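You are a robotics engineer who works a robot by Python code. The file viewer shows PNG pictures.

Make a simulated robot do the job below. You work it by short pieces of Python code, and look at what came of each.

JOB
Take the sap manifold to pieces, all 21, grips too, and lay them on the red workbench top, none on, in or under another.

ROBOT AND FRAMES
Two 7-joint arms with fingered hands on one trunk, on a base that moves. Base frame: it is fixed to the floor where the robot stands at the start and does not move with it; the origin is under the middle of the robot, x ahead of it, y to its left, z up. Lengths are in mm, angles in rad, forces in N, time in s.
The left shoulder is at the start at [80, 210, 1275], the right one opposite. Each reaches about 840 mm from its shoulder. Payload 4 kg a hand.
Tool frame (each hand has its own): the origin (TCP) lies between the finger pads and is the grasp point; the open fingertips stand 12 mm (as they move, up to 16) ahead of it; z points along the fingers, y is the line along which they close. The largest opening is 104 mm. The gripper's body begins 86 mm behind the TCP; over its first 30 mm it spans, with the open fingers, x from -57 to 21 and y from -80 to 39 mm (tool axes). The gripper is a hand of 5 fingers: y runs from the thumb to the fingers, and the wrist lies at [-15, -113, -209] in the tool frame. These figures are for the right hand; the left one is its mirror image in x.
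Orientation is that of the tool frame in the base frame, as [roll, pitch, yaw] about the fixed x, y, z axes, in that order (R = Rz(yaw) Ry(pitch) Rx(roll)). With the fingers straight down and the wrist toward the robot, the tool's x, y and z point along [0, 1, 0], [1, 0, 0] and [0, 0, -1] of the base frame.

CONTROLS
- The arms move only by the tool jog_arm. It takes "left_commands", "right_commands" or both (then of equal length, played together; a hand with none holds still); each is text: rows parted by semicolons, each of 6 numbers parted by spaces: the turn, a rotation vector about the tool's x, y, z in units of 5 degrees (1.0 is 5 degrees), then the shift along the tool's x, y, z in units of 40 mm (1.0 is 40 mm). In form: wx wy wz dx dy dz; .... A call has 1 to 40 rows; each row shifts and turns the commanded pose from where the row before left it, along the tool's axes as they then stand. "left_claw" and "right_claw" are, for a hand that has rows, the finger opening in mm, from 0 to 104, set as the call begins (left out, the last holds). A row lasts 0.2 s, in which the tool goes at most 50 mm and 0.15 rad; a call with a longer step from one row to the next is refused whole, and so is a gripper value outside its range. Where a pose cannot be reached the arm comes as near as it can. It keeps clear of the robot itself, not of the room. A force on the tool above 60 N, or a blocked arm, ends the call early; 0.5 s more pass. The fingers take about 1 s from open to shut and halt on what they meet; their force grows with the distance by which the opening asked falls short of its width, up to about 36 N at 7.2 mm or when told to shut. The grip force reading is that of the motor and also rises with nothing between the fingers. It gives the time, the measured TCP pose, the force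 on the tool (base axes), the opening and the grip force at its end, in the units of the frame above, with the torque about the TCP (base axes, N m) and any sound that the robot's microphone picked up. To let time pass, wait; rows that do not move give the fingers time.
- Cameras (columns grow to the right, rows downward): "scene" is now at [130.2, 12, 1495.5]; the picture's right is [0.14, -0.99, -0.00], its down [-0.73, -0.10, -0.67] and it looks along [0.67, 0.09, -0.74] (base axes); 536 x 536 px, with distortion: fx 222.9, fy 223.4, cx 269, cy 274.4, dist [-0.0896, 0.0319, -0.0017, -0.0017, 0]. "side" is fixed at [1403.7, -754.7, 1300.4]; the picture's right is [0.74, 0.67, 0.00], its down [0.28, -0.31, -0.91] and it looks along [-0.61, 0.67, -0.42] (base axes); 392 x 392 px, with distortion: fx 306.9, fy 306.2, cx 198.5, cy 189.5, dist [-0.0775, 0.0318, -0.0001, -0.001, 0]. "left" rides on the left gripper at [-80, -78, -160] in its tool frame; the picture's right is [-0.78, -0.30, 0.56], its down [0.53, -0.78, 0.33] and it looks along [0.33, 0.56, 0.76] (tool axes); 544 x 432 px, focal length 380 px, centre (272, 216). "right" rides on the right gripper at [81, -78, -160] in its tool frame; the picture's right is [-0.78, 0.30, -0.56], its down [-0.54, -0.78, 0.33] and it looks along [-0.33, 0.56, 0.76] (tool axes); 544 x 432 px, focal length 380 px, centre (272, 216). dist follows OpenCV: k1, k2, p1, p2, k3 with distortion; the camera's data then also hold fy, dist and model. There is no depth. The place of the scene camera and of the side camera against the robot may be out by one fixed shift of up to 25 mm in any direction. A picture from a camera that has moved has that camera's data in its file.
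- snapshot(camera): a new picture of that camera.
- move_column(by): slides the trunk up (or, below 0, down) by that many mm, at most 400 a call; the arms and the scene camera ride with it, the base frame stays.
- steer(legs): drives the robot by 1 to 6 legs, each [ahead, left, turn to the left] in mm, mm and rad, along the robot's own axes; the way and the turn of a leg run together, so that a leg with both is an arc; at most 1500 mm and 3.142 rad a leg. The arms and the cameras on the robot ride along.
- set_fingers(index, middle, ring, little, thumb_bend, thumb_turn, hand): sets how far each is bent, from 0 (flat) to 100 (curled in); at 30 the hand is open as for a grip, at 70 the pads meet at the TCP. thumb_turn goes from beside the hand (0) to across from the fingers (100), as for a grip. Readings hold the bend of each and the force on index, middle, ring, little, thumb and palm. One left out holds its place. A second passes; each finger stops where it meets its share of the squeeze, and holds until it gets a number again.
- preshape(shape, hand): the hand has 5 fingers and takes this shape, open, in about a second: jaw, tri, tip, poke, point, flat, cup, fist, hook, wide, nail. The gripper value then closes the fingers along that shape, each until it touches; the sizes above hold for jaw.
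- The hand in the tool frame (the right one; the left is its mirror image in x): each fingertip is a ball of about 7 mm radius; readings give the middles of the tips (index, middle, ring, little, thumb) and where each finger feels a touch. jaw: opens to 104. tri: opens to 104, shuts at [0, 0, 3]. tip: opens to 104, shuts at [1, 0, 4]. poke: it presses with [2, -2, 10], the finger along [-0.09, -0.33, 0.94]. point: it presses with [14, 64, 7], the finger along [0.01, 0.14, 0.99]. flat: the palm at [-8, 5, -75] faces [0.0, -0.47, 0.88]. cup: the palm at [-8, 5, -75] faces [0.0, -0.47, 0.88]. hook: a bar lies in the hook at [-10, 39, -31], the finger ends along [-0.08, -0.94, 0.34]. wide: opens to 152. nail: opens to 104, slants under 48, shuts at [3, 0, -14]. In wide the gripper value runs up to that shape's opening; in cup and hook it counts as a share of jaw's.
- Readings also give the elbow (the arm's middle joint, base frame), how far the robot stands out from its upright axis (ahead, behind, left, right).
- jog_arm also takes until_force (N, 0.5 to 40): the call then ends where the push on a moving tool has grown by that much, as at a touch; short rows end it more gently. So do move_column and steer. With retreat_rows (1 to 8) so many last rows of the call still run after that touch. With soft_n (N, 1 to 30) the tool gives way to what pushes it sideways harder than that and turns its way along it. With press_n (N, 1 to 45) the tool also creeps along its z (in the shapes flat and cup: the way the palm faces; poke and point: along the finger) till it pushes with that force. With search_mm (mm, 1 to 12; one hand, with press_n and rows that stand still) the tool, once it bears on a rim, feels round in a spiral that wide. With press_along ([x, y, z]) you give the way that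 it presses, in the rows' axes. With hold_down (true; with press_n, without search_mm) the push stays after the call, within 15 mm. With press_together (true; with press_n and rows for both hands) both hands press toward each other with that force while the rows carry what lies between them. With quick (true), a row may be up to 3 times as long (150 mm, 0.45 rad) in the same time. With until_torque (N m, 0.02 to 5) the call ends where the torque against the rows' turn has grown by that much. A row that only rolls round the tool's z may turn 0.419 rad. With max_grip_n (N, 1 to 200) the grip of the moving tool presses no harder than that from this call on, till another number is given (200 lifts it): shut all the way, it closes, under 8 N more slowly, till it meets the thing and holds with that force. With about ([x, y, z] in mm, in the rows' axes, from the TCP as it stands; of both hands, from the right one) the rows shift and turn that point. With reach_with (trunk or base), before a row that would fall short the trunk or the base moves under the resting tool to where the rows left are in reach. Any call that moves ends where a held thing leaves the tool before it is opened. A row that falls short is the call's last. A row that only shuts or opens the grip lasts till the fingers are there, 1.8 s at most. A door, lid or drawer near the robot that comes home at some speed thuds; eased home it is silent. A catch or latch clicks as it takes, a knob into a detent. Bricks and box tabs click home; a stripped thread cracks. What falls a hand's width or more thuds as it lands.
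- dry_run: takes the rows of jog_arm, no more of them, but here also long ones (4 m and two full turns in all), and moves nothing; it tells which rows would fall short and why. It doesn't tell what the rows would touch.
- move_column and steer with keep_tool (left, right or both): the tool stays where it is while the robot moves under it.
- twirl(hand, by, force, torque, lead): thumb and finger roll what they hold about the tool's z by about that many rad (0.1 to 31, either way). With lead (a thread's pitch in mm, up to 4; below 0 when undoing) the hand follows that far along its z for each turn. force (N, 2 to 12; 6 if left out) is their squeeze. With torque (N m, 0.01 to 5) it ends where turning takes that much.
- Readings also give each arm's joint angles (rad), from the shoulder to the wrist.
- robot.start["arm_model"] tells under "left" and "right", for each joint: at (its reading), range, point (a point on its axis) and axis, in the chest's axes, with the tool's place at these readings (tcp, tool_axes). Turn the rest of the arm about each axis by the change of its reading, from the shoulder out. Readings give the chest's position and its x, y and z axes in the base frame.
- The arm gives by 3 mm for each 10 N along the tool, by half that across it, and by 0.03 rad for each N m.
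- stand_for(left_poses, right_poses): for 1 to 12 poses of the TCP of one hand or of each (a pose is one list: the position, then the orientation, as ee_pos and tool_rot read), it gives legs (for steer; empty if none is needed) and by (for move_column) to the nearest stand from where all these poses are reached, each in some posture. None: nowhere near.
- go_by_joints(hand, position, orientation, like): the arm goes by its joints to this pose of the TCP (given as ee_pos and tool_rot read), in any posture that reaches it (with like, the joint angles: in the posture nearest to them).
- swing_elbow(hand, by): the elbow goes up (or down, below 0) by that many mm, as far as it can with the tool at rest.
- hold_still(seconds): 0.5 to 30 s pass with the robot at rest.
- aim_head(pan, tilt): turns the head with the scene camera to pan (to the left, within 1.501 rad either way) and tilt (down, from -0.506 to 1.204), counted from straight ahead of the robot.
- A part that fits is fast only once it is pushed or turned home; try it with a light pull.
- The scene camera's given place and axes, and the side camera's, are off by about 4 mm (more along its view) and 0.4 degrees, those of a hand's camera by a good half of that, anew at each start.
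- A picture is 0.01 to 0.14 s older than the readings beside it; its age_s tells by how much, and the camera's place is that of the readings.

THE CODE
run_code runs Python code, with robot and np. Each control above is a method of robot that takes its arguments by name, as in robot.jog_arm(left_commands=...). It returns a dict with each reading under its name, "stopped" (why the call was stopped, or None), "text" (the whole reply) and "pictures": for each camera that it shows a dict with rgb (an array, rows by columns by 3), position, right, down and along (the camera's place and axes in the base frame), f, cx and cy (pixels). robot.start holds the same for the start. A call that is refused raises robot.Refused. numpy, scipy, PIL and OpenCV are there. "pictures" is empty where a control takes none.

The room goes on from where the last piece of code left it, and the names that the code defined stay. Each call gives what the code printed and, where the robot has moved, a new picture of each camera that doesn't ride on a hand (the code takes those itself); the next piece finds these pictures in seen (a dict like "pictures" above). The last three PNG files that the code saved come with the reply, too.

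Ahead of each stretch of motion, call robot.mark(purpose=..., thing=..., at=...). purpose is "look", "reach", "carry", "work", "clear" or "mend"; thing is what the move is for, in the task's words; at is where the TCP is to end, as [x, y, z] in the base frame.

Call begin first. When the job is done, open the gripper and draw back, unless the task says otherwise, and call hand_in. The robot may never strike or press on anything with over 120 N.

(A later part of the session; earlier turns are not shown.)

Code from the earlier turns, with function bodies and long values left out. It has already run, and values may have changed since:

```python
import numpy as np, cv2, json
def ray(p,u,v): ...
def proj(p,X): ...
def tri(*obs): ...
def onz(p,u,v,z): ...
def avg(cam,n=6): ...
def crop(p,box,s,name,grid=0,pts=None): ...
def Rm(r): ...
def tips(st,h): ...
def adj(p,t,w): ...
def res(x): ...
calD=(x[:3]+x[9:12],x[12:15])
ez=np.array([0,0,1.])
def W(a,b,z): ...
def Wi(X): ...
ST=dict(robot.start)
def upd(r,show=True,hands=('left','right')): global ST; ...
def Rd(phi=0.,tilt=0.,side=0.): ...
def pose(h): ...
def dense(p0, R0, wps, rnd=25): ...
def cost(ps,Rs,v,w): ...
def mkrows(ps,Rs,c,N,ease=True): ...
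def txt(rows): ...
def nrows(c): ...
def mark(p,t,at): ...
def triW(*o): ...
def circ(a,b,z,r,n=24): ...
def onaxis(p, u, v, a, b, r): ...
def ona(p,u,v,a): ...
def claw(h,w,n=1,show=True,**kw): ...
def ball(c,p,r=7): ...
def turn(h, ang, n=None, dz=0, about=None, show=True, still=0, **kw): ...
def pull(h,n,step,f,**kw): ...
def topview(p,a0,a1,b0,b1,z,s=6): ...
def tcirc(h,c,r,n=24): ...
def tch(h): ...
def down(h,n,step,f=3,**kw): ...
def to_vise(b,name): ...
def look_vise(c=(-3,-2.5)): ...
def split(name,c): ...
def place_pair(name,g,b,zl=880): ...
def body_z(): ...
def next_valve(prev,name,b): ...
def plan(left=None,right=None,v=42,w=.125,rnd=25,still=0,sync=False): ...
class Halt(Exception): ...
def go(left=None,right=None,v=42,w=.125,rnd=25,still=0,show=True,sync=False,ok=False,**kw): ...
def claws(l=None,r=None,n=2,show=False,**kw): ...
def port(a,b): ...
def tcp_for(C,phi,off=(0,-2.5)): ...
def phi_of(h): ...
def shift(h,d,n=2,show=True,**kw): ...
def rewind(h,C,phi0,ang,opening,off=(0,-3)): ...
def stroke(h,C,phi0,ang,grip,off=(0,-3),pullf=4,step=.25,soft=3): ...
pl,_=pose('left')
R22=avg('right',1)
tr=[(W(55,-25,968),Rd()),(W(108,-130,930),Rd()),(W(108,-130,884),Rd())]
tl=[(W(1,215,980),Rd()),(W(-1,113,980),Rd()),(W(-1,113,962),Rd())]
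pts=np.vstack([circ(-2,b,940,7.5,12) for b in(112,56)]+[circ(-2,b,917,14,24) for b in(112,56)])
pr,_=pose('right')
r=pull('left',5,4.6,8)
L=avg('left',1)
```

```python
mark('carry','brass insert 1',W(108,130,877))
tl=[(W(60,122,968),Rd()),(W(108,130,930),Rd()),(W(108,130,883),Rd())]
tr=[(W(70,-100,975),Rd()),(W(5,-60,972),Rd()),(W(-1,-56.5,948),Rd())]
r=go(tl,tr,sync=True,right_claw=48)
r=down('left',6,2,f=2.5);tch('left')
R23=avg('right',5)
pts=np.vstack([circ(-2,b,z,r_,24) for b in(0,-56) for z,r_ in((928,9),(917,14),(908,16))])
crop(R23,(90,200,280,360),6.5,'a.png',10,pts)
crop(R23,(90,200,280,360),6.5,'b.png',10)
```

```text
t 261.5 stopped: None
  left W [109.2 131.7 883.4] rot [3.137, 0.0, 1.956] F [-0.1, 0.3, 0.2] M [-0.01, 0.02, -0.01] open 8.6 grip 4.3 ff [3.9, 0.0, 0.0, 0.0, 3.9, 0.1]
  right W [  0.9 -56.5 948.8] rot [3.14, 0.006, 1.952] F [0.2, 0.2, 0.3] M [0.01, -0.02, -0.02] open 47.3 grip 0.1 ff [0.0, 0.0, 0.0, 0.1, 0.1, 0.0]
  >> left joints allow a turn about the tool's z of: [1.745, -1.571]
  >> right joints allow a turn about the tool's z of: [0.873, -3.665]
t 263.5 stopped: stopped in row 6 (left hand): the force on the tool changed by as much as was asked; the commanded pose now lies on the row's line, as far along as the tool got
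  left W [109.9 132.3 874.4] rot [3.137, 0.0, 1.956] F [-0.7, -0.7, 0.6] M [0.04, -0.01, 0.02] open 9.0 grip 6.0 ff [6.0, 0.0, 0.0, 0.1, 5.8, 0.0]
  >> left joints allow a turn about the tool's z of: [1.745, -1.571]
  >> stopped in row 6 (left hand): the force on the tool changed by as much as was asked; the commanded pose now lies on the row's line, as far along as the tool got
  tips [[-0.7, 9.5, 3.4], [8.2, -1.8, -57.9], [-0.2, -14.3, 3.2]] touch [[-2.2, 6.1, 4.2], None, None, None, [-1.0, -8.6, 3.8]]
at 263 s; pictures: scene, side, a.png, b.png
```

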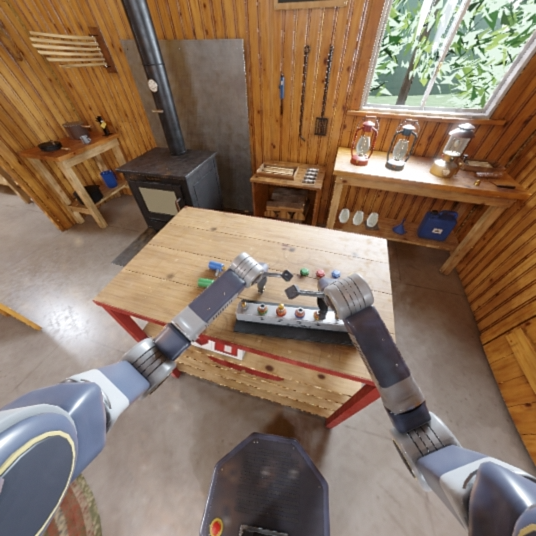

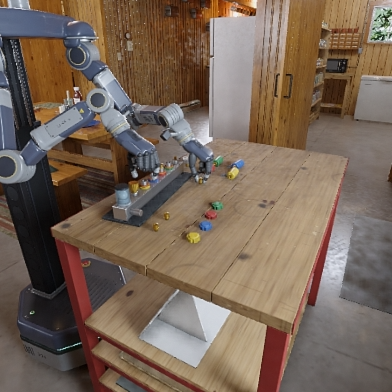

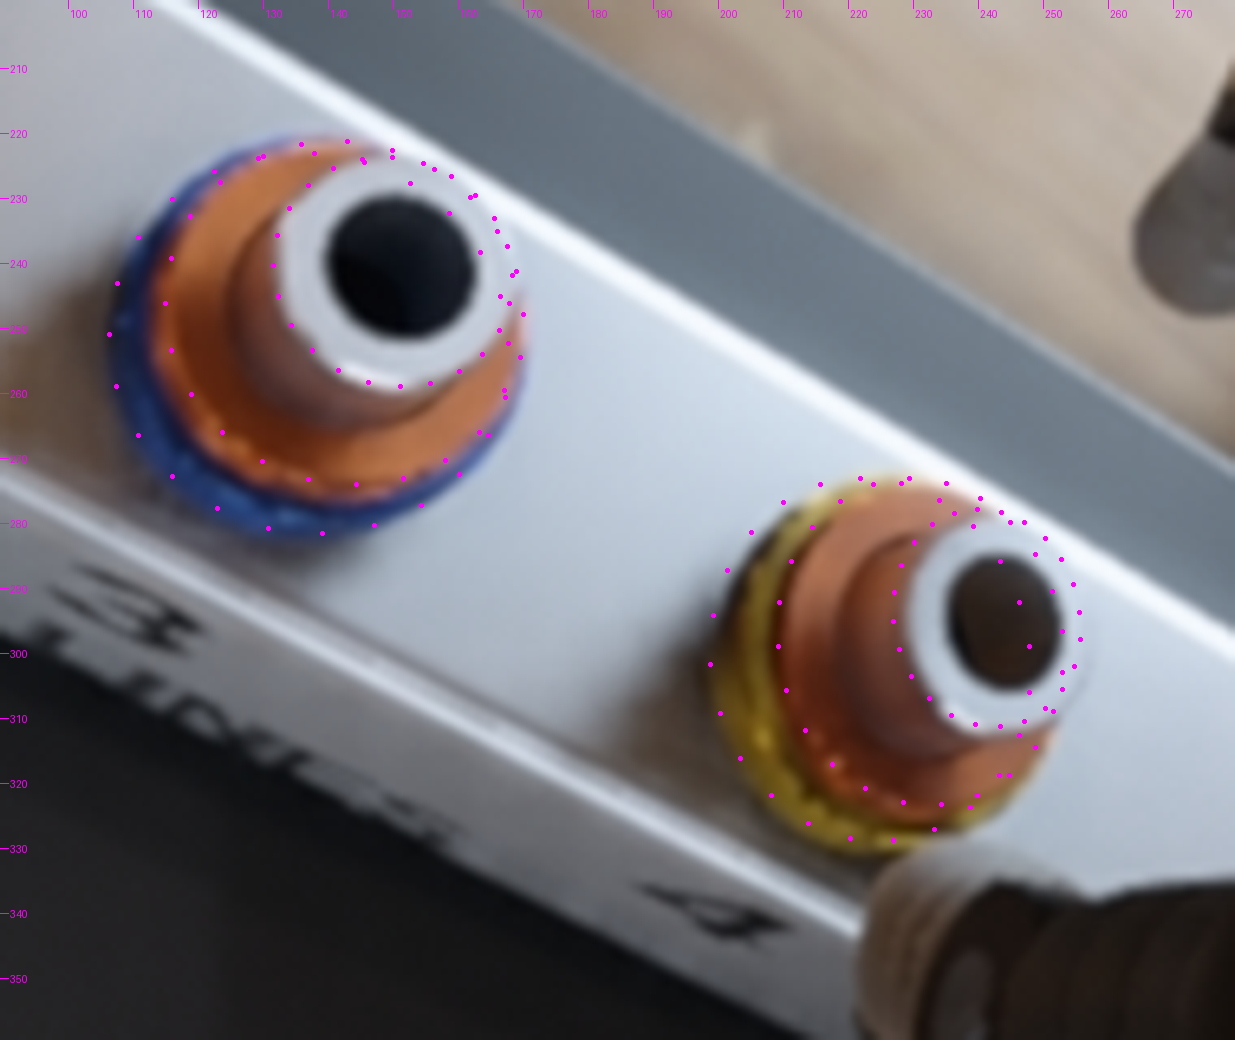

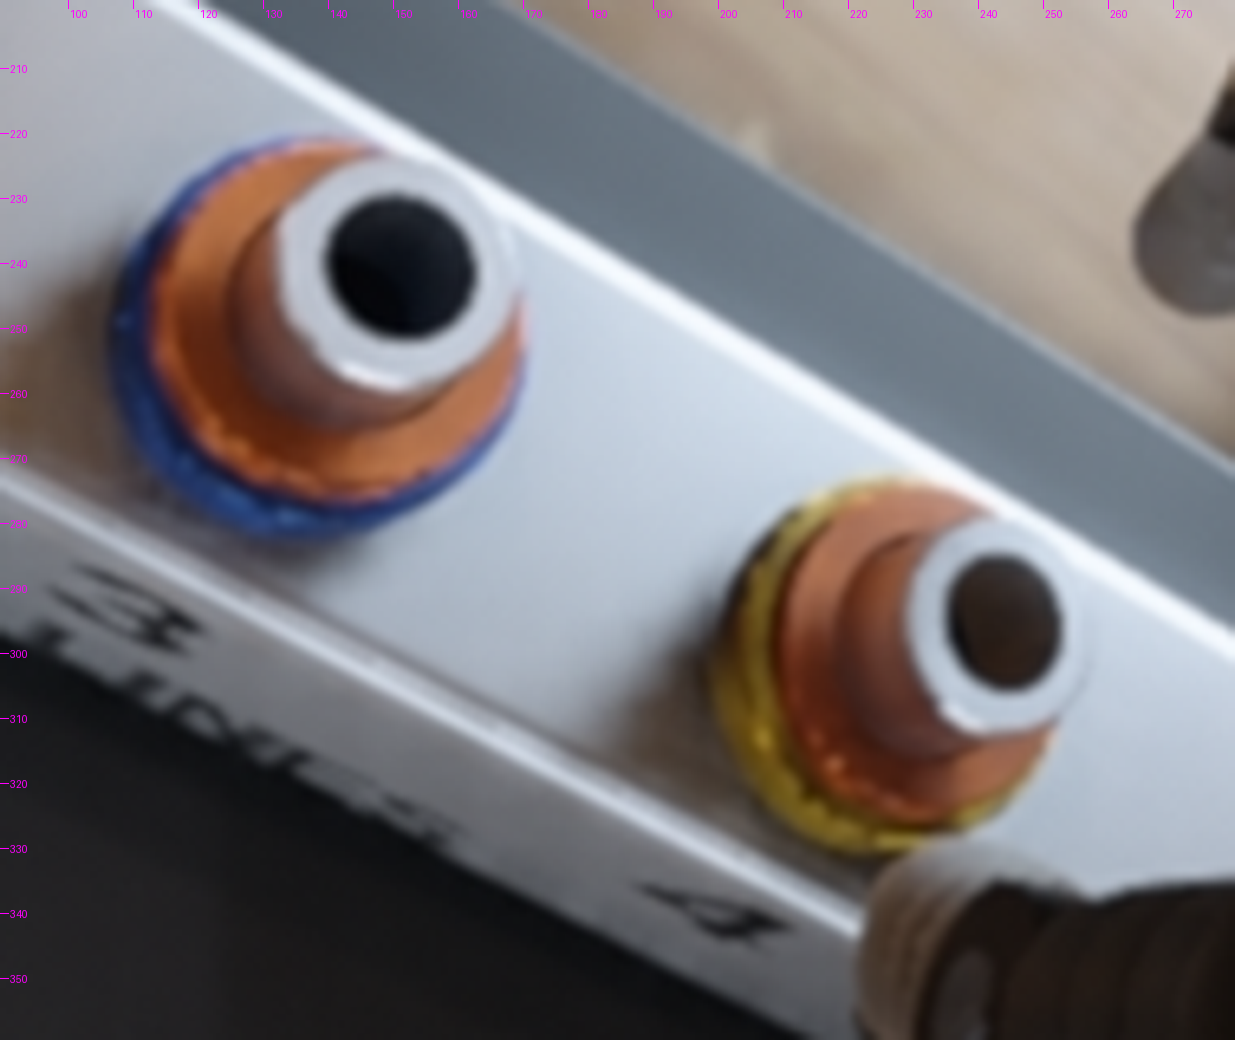

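```python
pl,_=pose('left')
mark('clear','brass insert 1',pl+60*ez)
claws(l=32)
mark('reach','seal 4',W(0,-56.6,920.5))
r=go([(pl+35*ez,Rd()),(W(100,135,935),Rd())],[(W(0,-56.6,934),Rd()),(W(0,-56.6,920.5),Rd())],v=25)
mark('work','seal 4',W(0,-56.6,945))
r=claw('right',0,3,max_grip_n=7);tch('right');print(Wi(tips(ST,'right')[[0,4]]))
R24=avg('right',2);crop(R24,(190,200,350,380),5,'a.png',10)
```

```text
t 266.4 stopped: None
  left W [ 99.7 134.6 935.5] rot [3.135, 0.0, 1.947] F [-0.5, 1.1, 0.3] M [0.02, 0.01, 0.02] open 32.3 grip 0.2 ff [0.0, 0.0, 0.0, 0.0, 0.0, 0.0]
  right W [ -0.4 -56.9 919.3] rot [-3.138, 0.0, 1.95] F [0.1, 0.0, 1.1] M [-0.02, 0.04, 0.0] open 47.3 grip 0.1 ff [0.1, 0.0, 0.0, 0.0, 0.1, 0.0]
  >> left joints allow a turn about the tool's z of: [1.92, -1.745]
  >> right joints allow a turn about the tool's z of: [1.047, -3.665]
t 268.1 stopped: None
  right W [ -1.3 -57.  920.9] rot [3.141, 0.0, 1.953] F [1.0, 0.0, 2.5] M [0.03, -0.02, 0.08] open 26.1 grip 7.2 ff [7.6, 0.0, 0.0, 0.1, 5.9, 0.0]
  >> right joints allow a turn about the tool's z of: [1.047, -3.665]
  tips [[0.4, 19.3, 4.5], [-8.8, -3.9, -50.7], [-0.3, -22.3, 2.8]] touch [[-2.3, 18.0, 9.1], None, None, None, [0.1, -16.6, 5.5]]
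[[ 18.  -56.6 916.4]
 [-23.6 -57.3 918.1]]
at 268 s; pictures: scene, side, a.png
```

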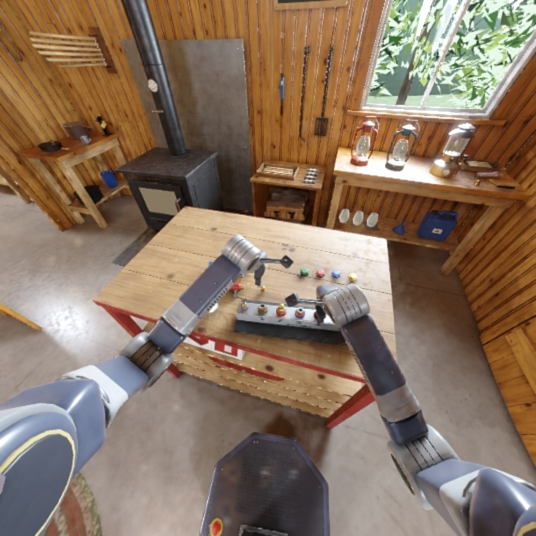

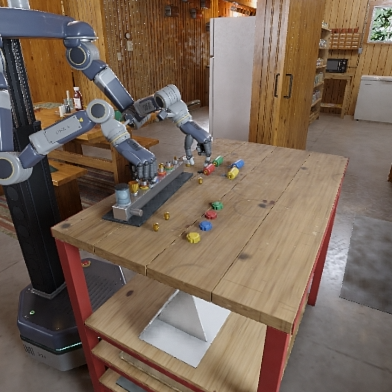

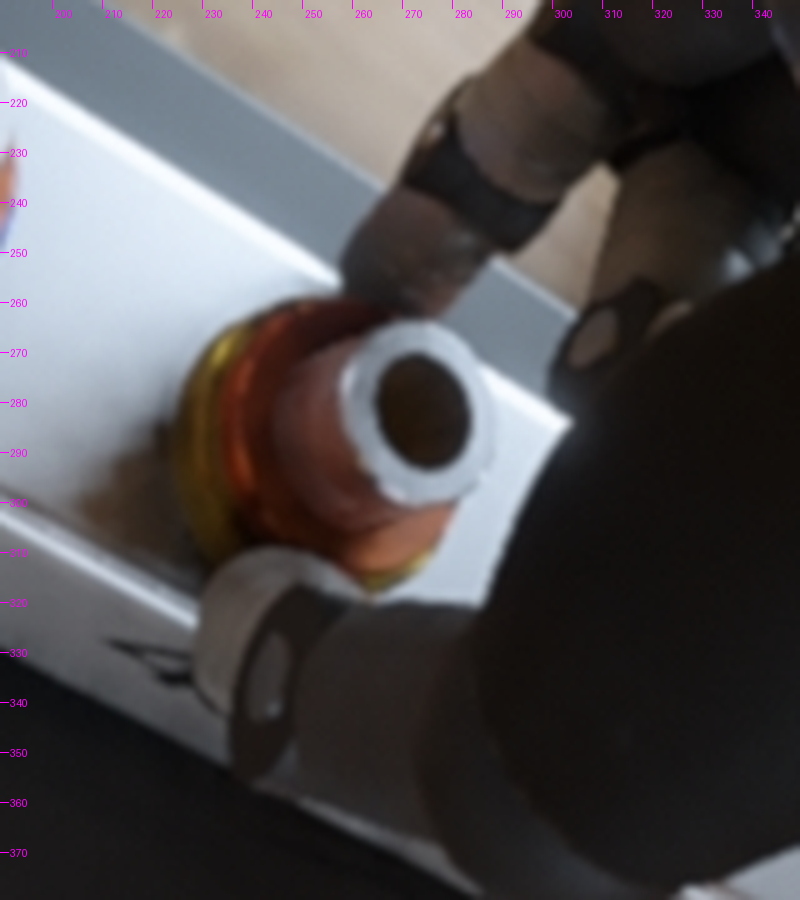

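```python
r=shift('right',2.5*ez,n=2,still=3);tch('right');print(Wi(tips(ST,'right')[[0,4]]))
r=pull('right',10,2.4,8)
R24=avg('right',2);crop(R24,(160,200,350,380),5,'a.png',10)
D21=adj(avg('side',4),*calD);crop(D21,(115,145,175,205),14,'c.png',10)
```

```text
t 269.3 stopped: None
  right W [ -1.  -55.6 923.7] rot [-3.141, 0.0, 1.951] F [0.9, 0.6, 3.2] M [-0.01, 0.01, 0.0] open 25.9 grip 4.8 ff [3.9, 0.0, 0.0, 0.1, 3.5, 0.0]
  >> right joints allow a turn about the tool's z of: [1.047, -3.665]
  tips [[0.2, 17.1, 2.9], [-9.3, -3.6, -56.6], [0.6, -20.8, 2.7]] touch [[0.8, 13.5, 6.0], None, None, None, [-1.1, -16.3, 5.9]]
[[ 16.1 -55.4 920.8]
 [-21.8 -55.  921. ]]
t 271.7 stopped: None
  right W [ -1.1 -55.6 946. ] rot [-3.141, 0.0, 1.951] F [-0.4, 0.3, -0.5] M [0.0, 0.01, 0.0] open 20.8 grip 6.9 ff [5.2, 0.1, 0.1, 0.1, 5.2, 0.0]
  >> right joints allow a turn about the tool's z of: [2.967, -3.665]
  tips [[1.9, 14.6, 3.6], [-9.4, -2.3, -59.4], [0.3, -19.1, 3.2]] touch [[0.5, 11.5, 3.6], None, None, None, [-0.1, -14.8, 2.2]]
at 272 s; pictures: scene, side, a.png, c.png
```

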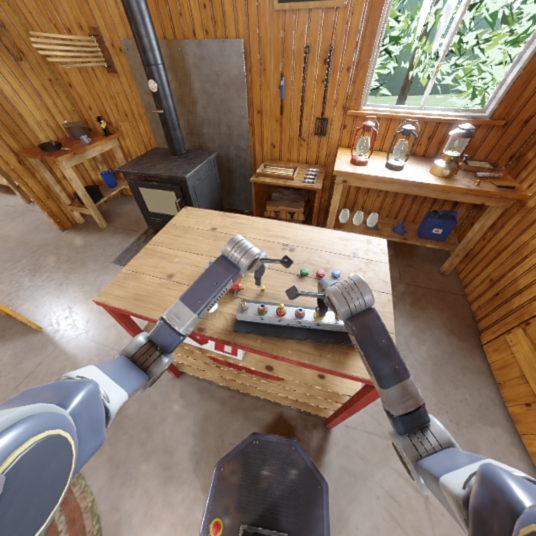

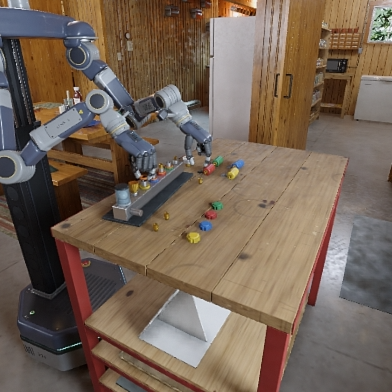

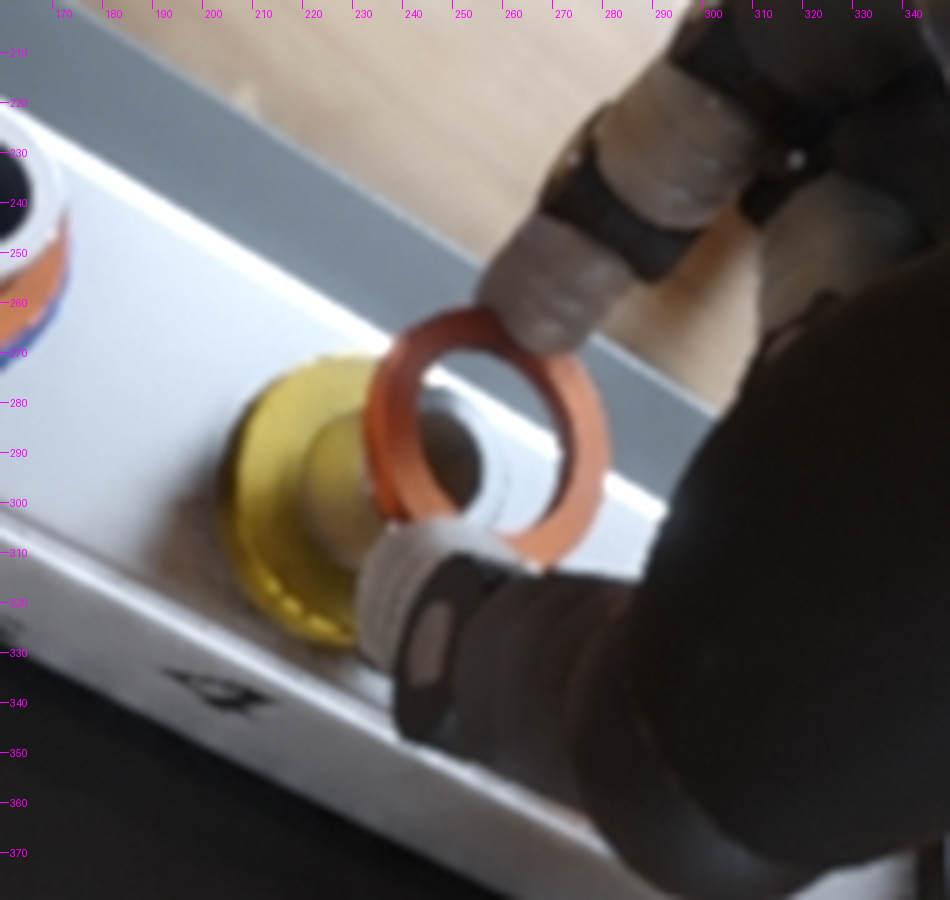

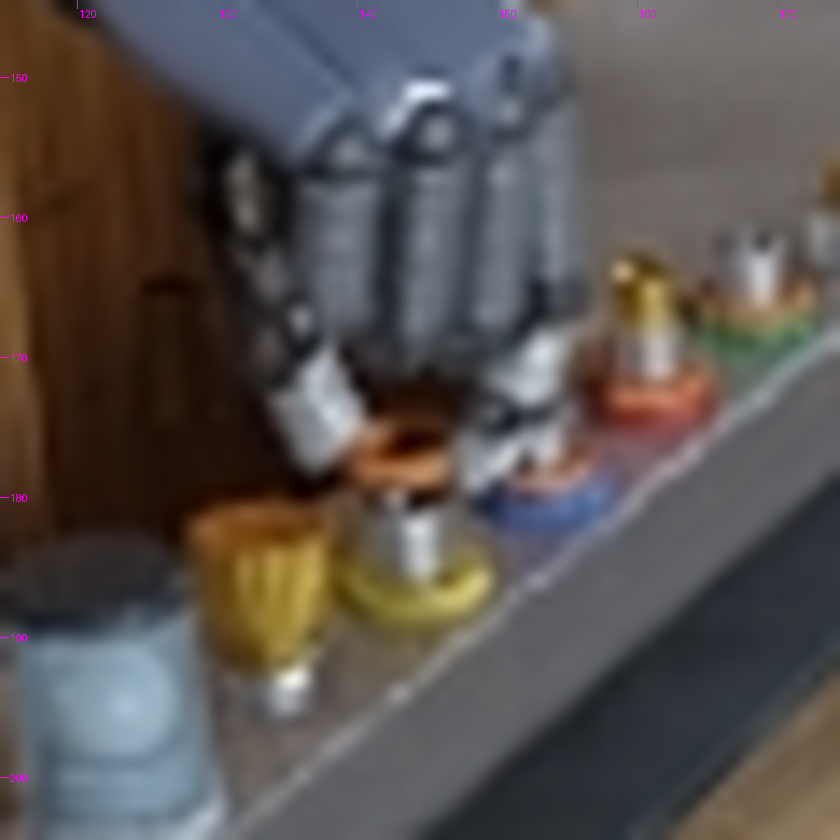

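```python
mark('carry','seal 4',W(157,-160,872))
tr=[(W(20,-60,958),Rd()),(W(100,-110,955),Rd()),(W(157,-160,915),Rd()),(W(157,-160,878),Rd())]
tl=[(W(90,135,960),Rd()),(W(45,115,980),Rd()),(W(0,57,980),Rd()),(W(0,56,960),Rd())]
r=go(tl,tr,sync=True)
r=down('right',5,2,f=2);tch('right')
L=avg('left',1)
pts=np.vstack([circ(.5,b,940,7.5,12) for b in(56,)]+[circ(.5,b,917,14,24) for b in(56,0)])
crop(L,(200,180,500,432),3,'a.png',20,pts)
R24=avg('right',1);crop(R24,(130,150,380,400),3,'b.png',20)
```

```text
t 273.7 stopped: None
  left W [ -0.4  55.4 960.4] rot [-3.136, 0.002, 1.957] F [0.2, -0.2, -0.4] M [0.01, 0.01, -0.01] open 32.3 grip 0.1 ff [0.0, 0.0, 0.1, 0.0, 0.0, 0.0]
  right W [ 156.9 -162.1  879.3] rot [-3.141, 0.0, 1.953] F [-0.1, 0.2, -0.2] M [0.01, -0.05, 0.01] open 20.8 grip 6.8 ff [5.3, 0.1, 0.1, 0.1, 5.3, 0.1]
  >> left joints allow a turn about the tool's z of: [3.665, -0.698]
  >> right joints allow a turn about the tool's z of: [1.396, -1.222]
t 275.2 stopped: stopped in row 5 (right hand): the force on the tool changed by as much as was asked; the commanded pose now lies on the row's line, as far along as the tool got
  right W [ 158.1 -161.9  872.5] rot [-3.141, 0.0, 1.953] F [-0.4, 0.0, 0.1] M [-0.03, -0.04, 0.02] open 18.4 grip 7.6 ff [6.8, 0.0, 0.0, 0.1, 6.1, 0.1]
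  >> right joints allow a turn about the tool's z of: [1.396, -1.222]
  >> stopped in row 5 (right hand): the force on the tool changed by as much as was asked; the commanded pose now lies on the row's line, as far along as the tool got
  tips [[0.1, 15.1, 5.1], [-9.4, -2.3, -59.4], [0.3, -19.1, 3.2]] touch [[0.3, 12.3, 4.5], None, None, None, [0.7, -13.7, 2.9]]
at 275 s; pictures: scene, side, a.png, b.png
```

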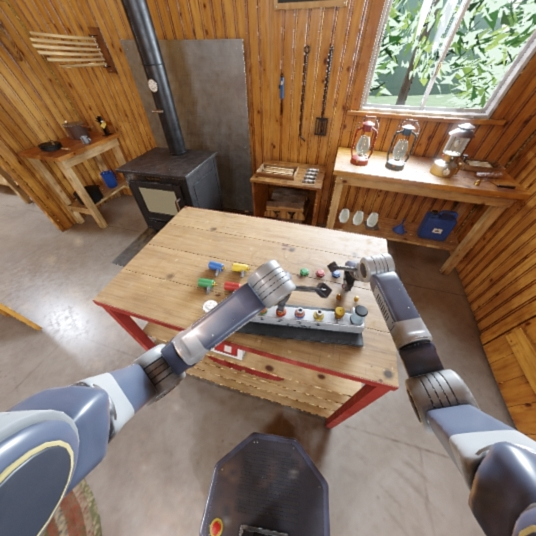

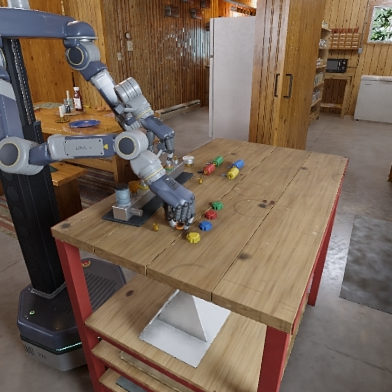

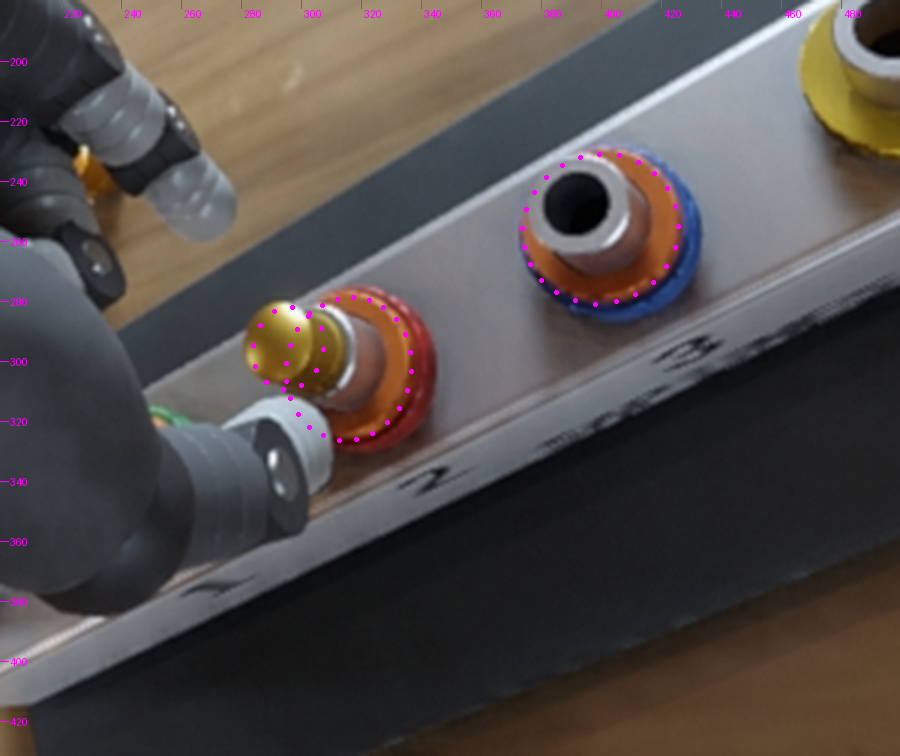

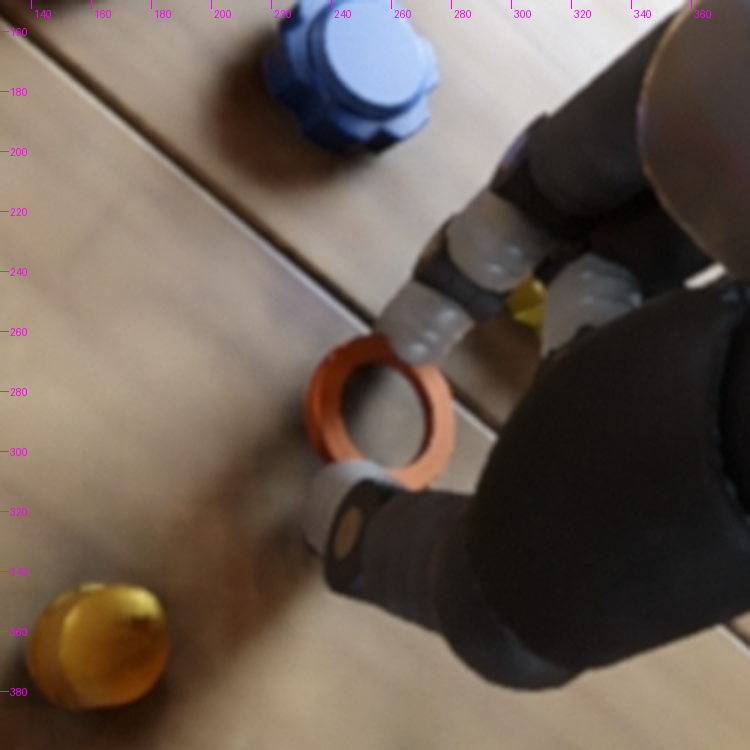

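```python
pr,_=pose('right')
mark('clear','seal 4',pr+60*ez)
claws(r=42)
mark('reach','brass insert 2',W(0,55.5,939.5))
r=go([(W(0,55.5,950),Rd()),(W(0,55.5,939.5),Rd())],[(pr+40*ez,Rd()),(W(140,-140,945),Rd())],v=30)
mark('work','brass insert 2',W(0,55.5,965))
r=claw('left',0,3,max_grip_n=10);tch('left')
r=pull('left',5,4.6,8)
L=avg('left',1);crop(L,(200,180,500,432),3,'a.png',20)
R24=avg('right',1);crop(R24,(50,150,380,432),3,'b.png',20)
```

```text
t 278.1 stopped: None
  left W [  0.7  56.1 938.9] rot [3.14, -0.001, 1.947] F [0.3, -0.1, 0.4] M [0.01, 0.0, 0.03] open 32.3 grip 0.1 ff [0.1, 0.0, 0.0, 0.0, 0.0, 0.0]
  right W [ 138.3 -139.   945.2] rot [-3.141, 0.0, 1.951] F [-0.5, -0.6, -0.2] M [-0.02, 0.01, 0.03] open 42.4 grip 0.1 ff [0.0, 0.1, 0.1, 0.1, 0.0, 0.0]
  >> left joints allow a turn about the tool's z of: [3.665, -0.873]
  >> right joints allow a turn about the tool's z of: [1.745, -1.571]
t 279.8 stopped: None
  left W [ -0.6  54.7 939.8] rot [3.14, -0.001, 1.947] F [-0.5, -1.0, 2.0] M [0.01, -0.01, 0.01] open 10.3 grip 9.7 ff [6.3, 0.0, 0.1, 0.0, 6.7, 0.0]
  >> left joints allow a turn about the tool's z of: [3.665, -0.873]
  tips [[-2.1, 9.6, 3.9], [7.7, -2.9, -53.0], [0.6, -14.1, 2.6]] touch [[0.2, 6.4, 4.8], None, None, None, [0.0, -9.5, 4.4]]
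t 281.1 stopped: None
  left W [ -0.7  54.7 962. ] rot [3.14, -0.001, 1.947] F [-0.6, 1.1, -0.1] M [0.02, 0.01, 0.0] open 11.7 grip 4.6 ff [3.8, 0.1, 0.1, 0.0, 3.6, 0.1]
  >> left joints allow a turn about the tool's z of: [3.665, -0.698]
  tips [[-1.9, 9.8, 4.6], [7.3, -2.7, -56.4], [-1.3, -14.6, 2.2]] touch [[0.1, 6.1, 4.4], None, None, None, [1.6, -10.0, 2.5]]
at 281 s; pictures: scene, side, a.png, b.png
```

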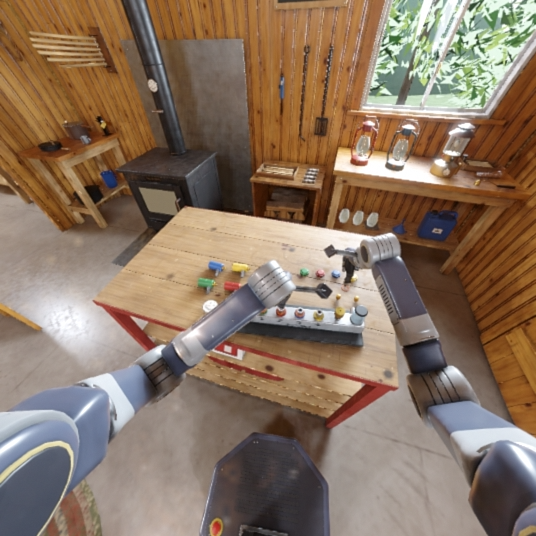

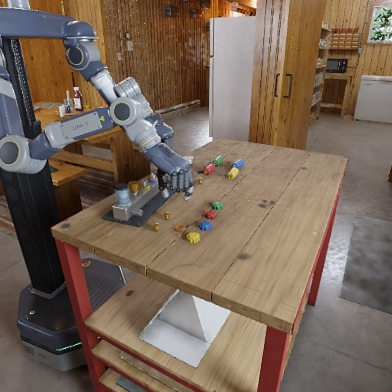

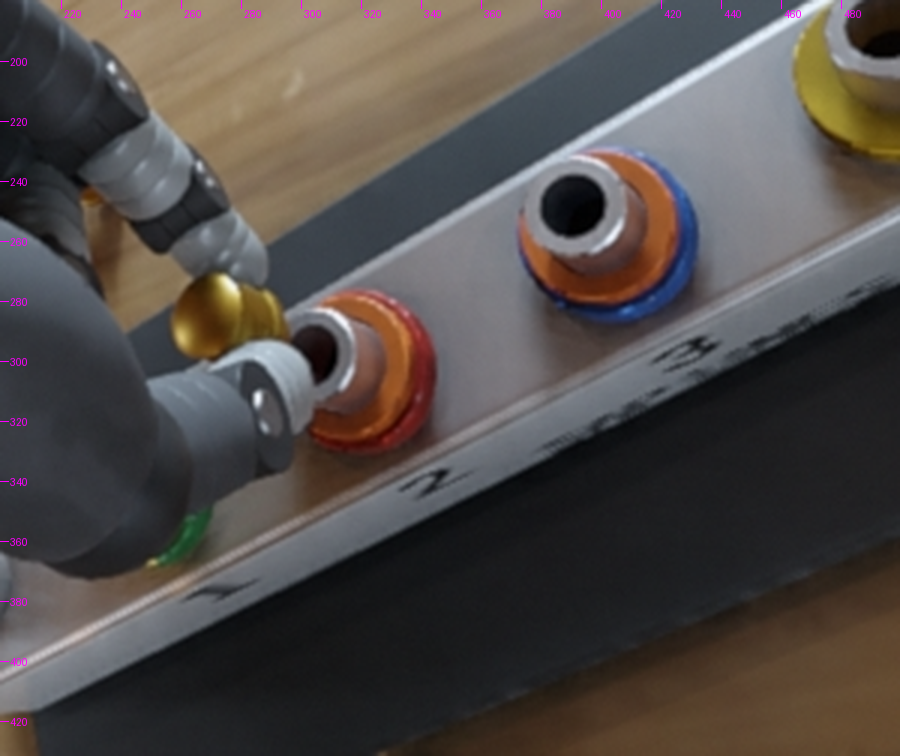

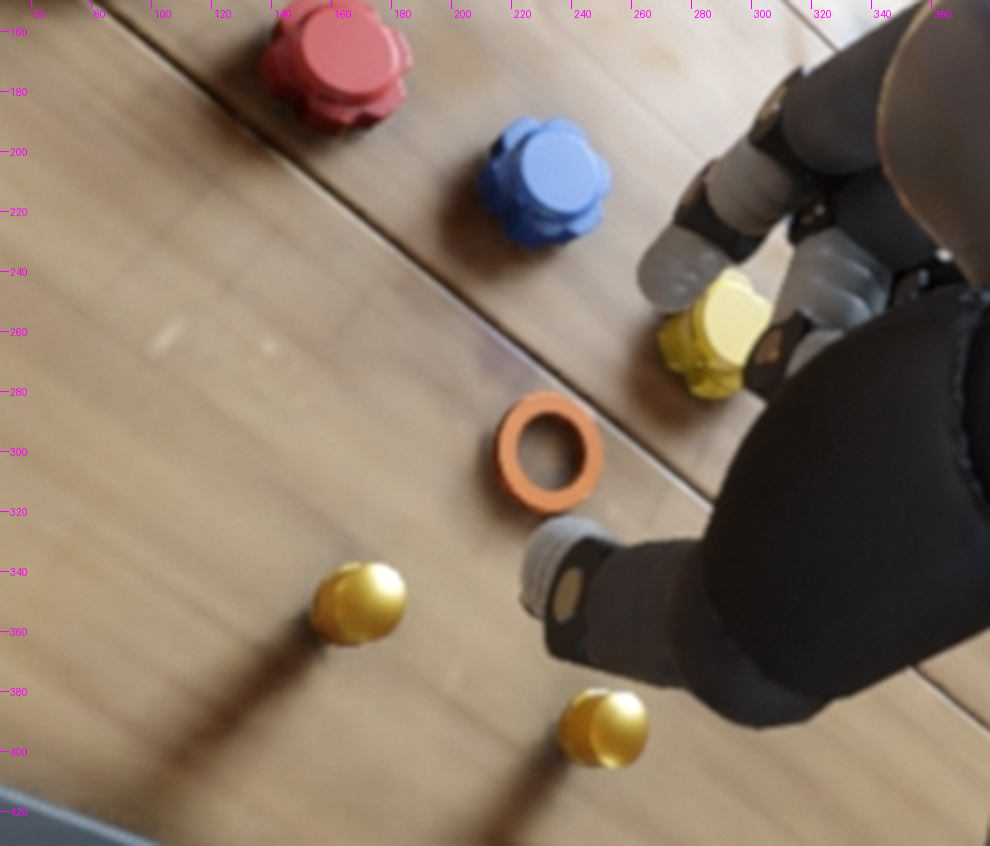

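```python
mark('carry','brass insert 2',W(108,70,876))
tl=[(W(60,63,968),Rd()),(W(108,70,930),Rd()),(W(108,70,882),Rd())]
r=go(tl)
r=down('left',6,2,f=2.5);tch('left')
if not r['stopped'] and pose('left')[0][2]>876: raise Halt('no touch')
pl,_=pose('left')
mark('clear','brass insert 2',pl+60*ez)
claws(l=32)
mark('reach','seal 1',W(0,112,922))
r=go([(pl+50*ez,Rd()),(W(70,95,962),Rd()),(W(0,112,962),Rd()),(W(0,112,944),Rd())],left_claw=46)
L=avg('left',2)
pts=np.vstack([circ(.5,b,917,14,24) for b in(112,56)])
crop(L,(200,180,500,432),3,'a.png',20,pts)
```

```text
t 282.8 stopped: None
  left W [108.6  70.7 883.6] rot [3.141, 0.002, 1.959] F [0.1, 1.0, 0.7] M [0.02, 0.0, 0.02] open 9.6 grip 4.7 ff [4.2, 0.0, 0.0, 0.0, 4.1, 0.0]
  >> left joints allow a turn about the tool's z of: [1.745, -1.396]
t 284.6 stopped: stopped in row 6 (left hand): the force on the tool changed by as much as was asked; the commanded pose now lies on the row's line, as far along as the tool got
  left W [109.1  70.9 874.3] rot [3.141, 0.002, 1.959] F [0.1, 0.4, -0.9] M [-0.01, -0.01, 0.0] open 9.9 grip 6.4 ff [5.7, 0.0, 0.1, 0.0, 5.4, 0.0]
  >> left joints allow a turn about the tool's z of: [1.745, -1.396]
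  >> stopped in row 6 (left hand): the force on the tool changed by as much as was asked; the commanded pose now lies on the row's line, as far along as the tool got
  tips [[-1.9, 9.8, 4.6], [7.8, -1.7, -57.4], [-0.3, -14.9, 3.1]] touch [[-0.1, 6.2, 4.0], None, None, None, [0.4, -8.6, 3.8]]
t 288.1 stopped: None
  left W [  1.7 110.6 944.7] rot [3.14, 0.0, 1.948] F [-0.4, -0.1, -0.3] M [-0.02, 0.03, 0.01] open 45.4 grip 0.1 ff [0.0, 0.0, 0.1, 0.0, 0.0, 0.0]
  >> left joints allow a turn about the tool's z of: [3.665, -0.873]
at 288 s; pictures: scene, side, a.png
```

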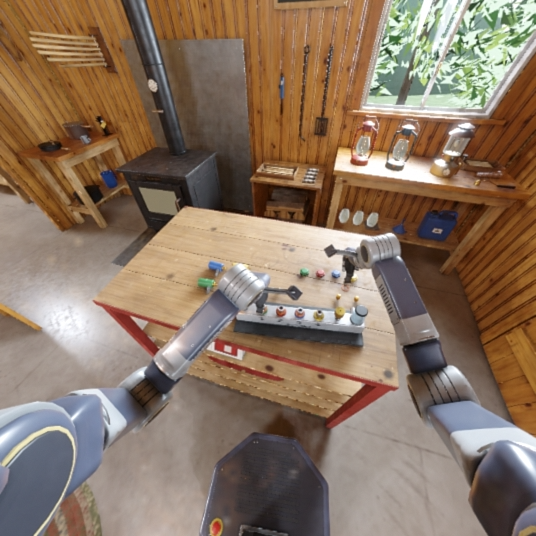

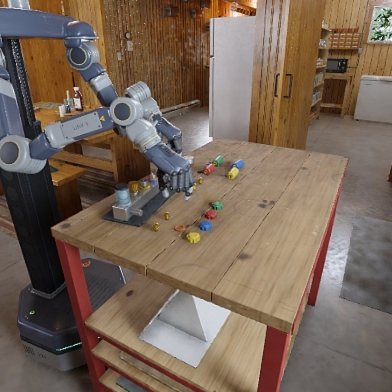

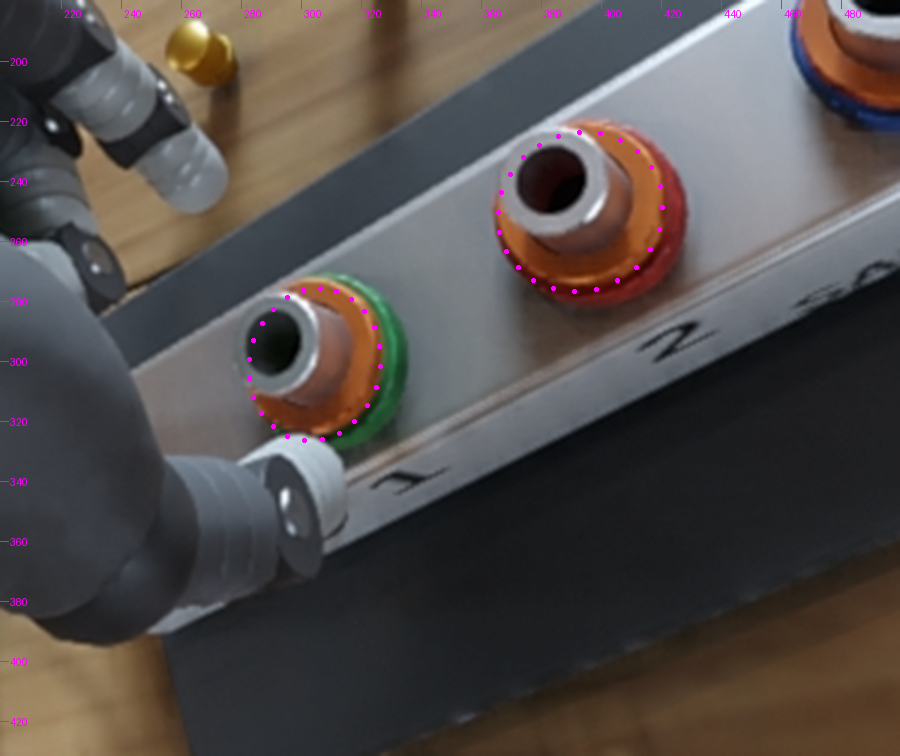

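```python
def take_seal(h,b,name,z=922.2,a=0):
    mark('reach',name,W(a,b,z))
    go(**{h:[(W(a,b,z),Rd())]},v=16)
    mark('work',name,W(a,b,z+24))
    claw(h,0,3,max_grip_n=7);tch(h)
    r=upd(robot.jog_arm(**{h+'_commands':txt([np.array([0,0,0,0,0,-d/40]) for d in (1,1,1,1.5,2.5,4,4.5,4.5,4.5)])},until_force=8),1,[h]);tch(h)
    p=avg(h,1);crop(p,(160,200,384,400),4,'a.png',20)
    return r
r=take_seal('left',111.3,'seal 1')
```

```text
t 288.9 stopped: None
  left W [ -2.  112.1 919.9] rot [3.142, 0.0, 1.948] F [-0.4, 0.2, 0.0] M [0.0, 0.02, 0.01] open 45.4 grip 0.0 ff [0.0, 0.0, 0.1, 0.0, 0.0, 0.1]
  >> left joints allow a turn about the tool's z of: [3.665, -1.047]
t 290.6 stopped: None
  left W [ -0.3 111.8 923.5] rot [3.14, 0.0, 1.95] F [0.9, 0.8, 2.8] M [0.01, -0.01, -0.03] open 26.8 grip 5.2 ff [4.3, 0.1, 0.1, 0.0, 3.3, 0.0]
  >> left joints allow a turn about the tool's z of: [3.665, -1.047]
  tips [[0.0, 18.9, 3.7], [7.5, -4.2, -52.6], [-0.1, -20.2, 2.2]] touch [[-0.9, 14.4, 6.5], None, None, None, [-1.3, -16.0, 6.0]]
t 293.0 stopped: None
  left W [ -2.5 111.8 946.5] rot [3.14, 0.0, 1.948] F [0.7, -0.2, -1.3] M [0.03, 0.04, 0.04] open 20.8 grip 6.0 ff [4.6, 0.0, 0.1, 0.0, 4.7, 0.0]
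  >> left joints allow a turn about the tool's z of: [3.665, -0.873]
  tips [[-0.1, 16.7, 4.4], [7.9, -1.6, -57.8], [0.0, -19.1, 3.5]] touch [[1.5, 12.9, 4.7], None, None, None, [-1.7, -14.2, 3.3]]
at 293 s; pictures: scene, side, a.png
```

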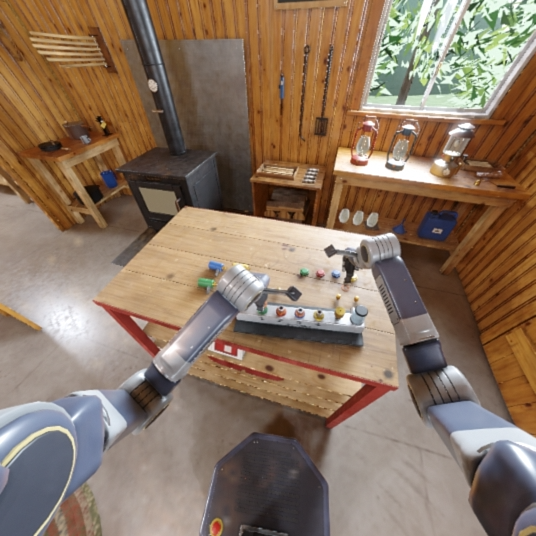

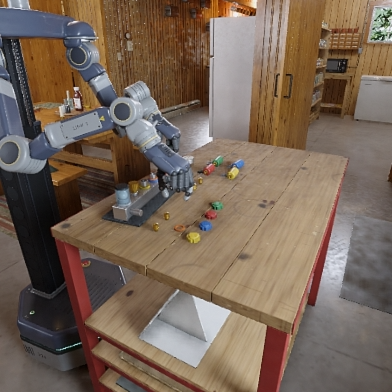

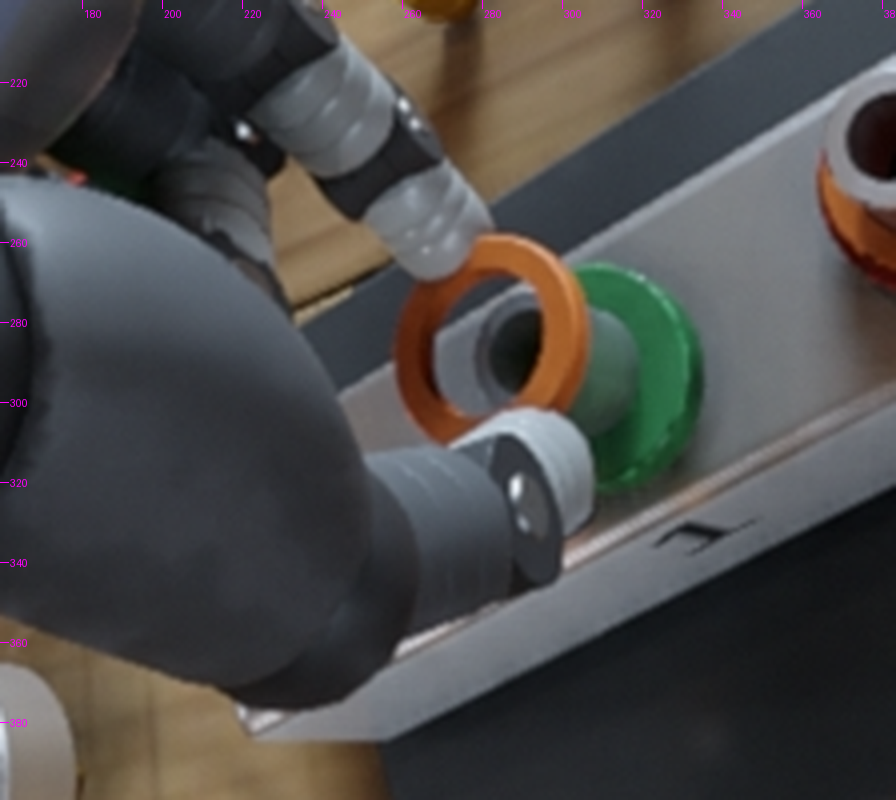

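```python
def lay(h,wps,name,n=5,step=2):
    mark('carry',name,wps[-1][0]-6*ez)
    go(**{h:wps},show=False)
    r=down(h,n,step,f=2);tch(h);return r
r=lay('left',[(W(30,115,958),Rd()),(W(120,130,950),Rd()),(W(170,135,910),Rd()),(W(170,135,878),Rd())],'seal 1')
pl,_=pose('left')
mark('clear','seal 1',pl+50*ez)
claws(l=44)
mark('reach','seal 3',W(0,0,922))
tl=[(pl+20*ez,Rd()),(W(168,140,915),Rd()),(W(165,145,925),Rd())]
tr=[(W(55,-75,968),Rd()),(W(0,-3,965),Rd()),(W(0,-.5,944),Rd())]
print(robot.dry_run(**plan(tl,tr,sync=True))['text'].split('\n')[0])
r=go(tl,tr,sync=True,right_claw=46)
R=avg('right',2)
crop(R,(90,200,330,400),4,'a.png',20,np.vstack([circ(-2,b,917,14,24) for b in(0,56)]))
```

```text
t 296.2 stopped: stopped in row 5 (left hand): the force on the tool changed by as much as was asked; the commanded pose now lies on the row's line, as far along as the tool got
  left W [170.1 136.2 873. ] rot [-3.137, 0.001, 1.956] F [-0.6, -0.1, 0.0] M [0.01, 0.01, -0.01] open 21.5 grip 7.2 ff [6.8, 0.0, 0.0, 0.0, 6.2, 0.0]
  >> left joints allow a turn about the tool's z of: [1.222, -1.047]
  >> stopped in row 5 (left hand): the force on the tool changed by as much as was asked; the commanded pose now lies on the row's line, as far along as the tool got
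  tips [[-1.0, 16.8, 3.9], [7.9, -1.6, -57.8], [-1.8, -17.3, 3.4]] touch [[0.3, 14.1, 4.8], None, None, None, [-2.1, -13.7, 2.4]]
every row is in reach
t 299.9 stopped: None
  left W [164.4 145.4 925. ] rot [-3.135, 0.001, 1.956] F [-0.2, -0.1, 0.0] M [-0.05, 0.0, 0.05] open 45.5 grip 0.0 ff [0.0, 0.0, 0.1, 0.0, 0.0, 0.0]
  right W [ -0.   -1.4 943.3] rot [-3.141, 0.0, 1.951] F [0.2, -0.2, 0.9] M [0.01, -0.01, -0.03] open 45.1 grip 0.0 ff [0.0, 0.0, 0.0, 0.1, 0.1, 0.1]
  >> left joints allow a turn about the tool's z of: [1.396, -1.222]
  >> right joints allow a turn about the tool's z of: [0.873, -3.665]
at 300 s; pictures: scene, side, a.png
```

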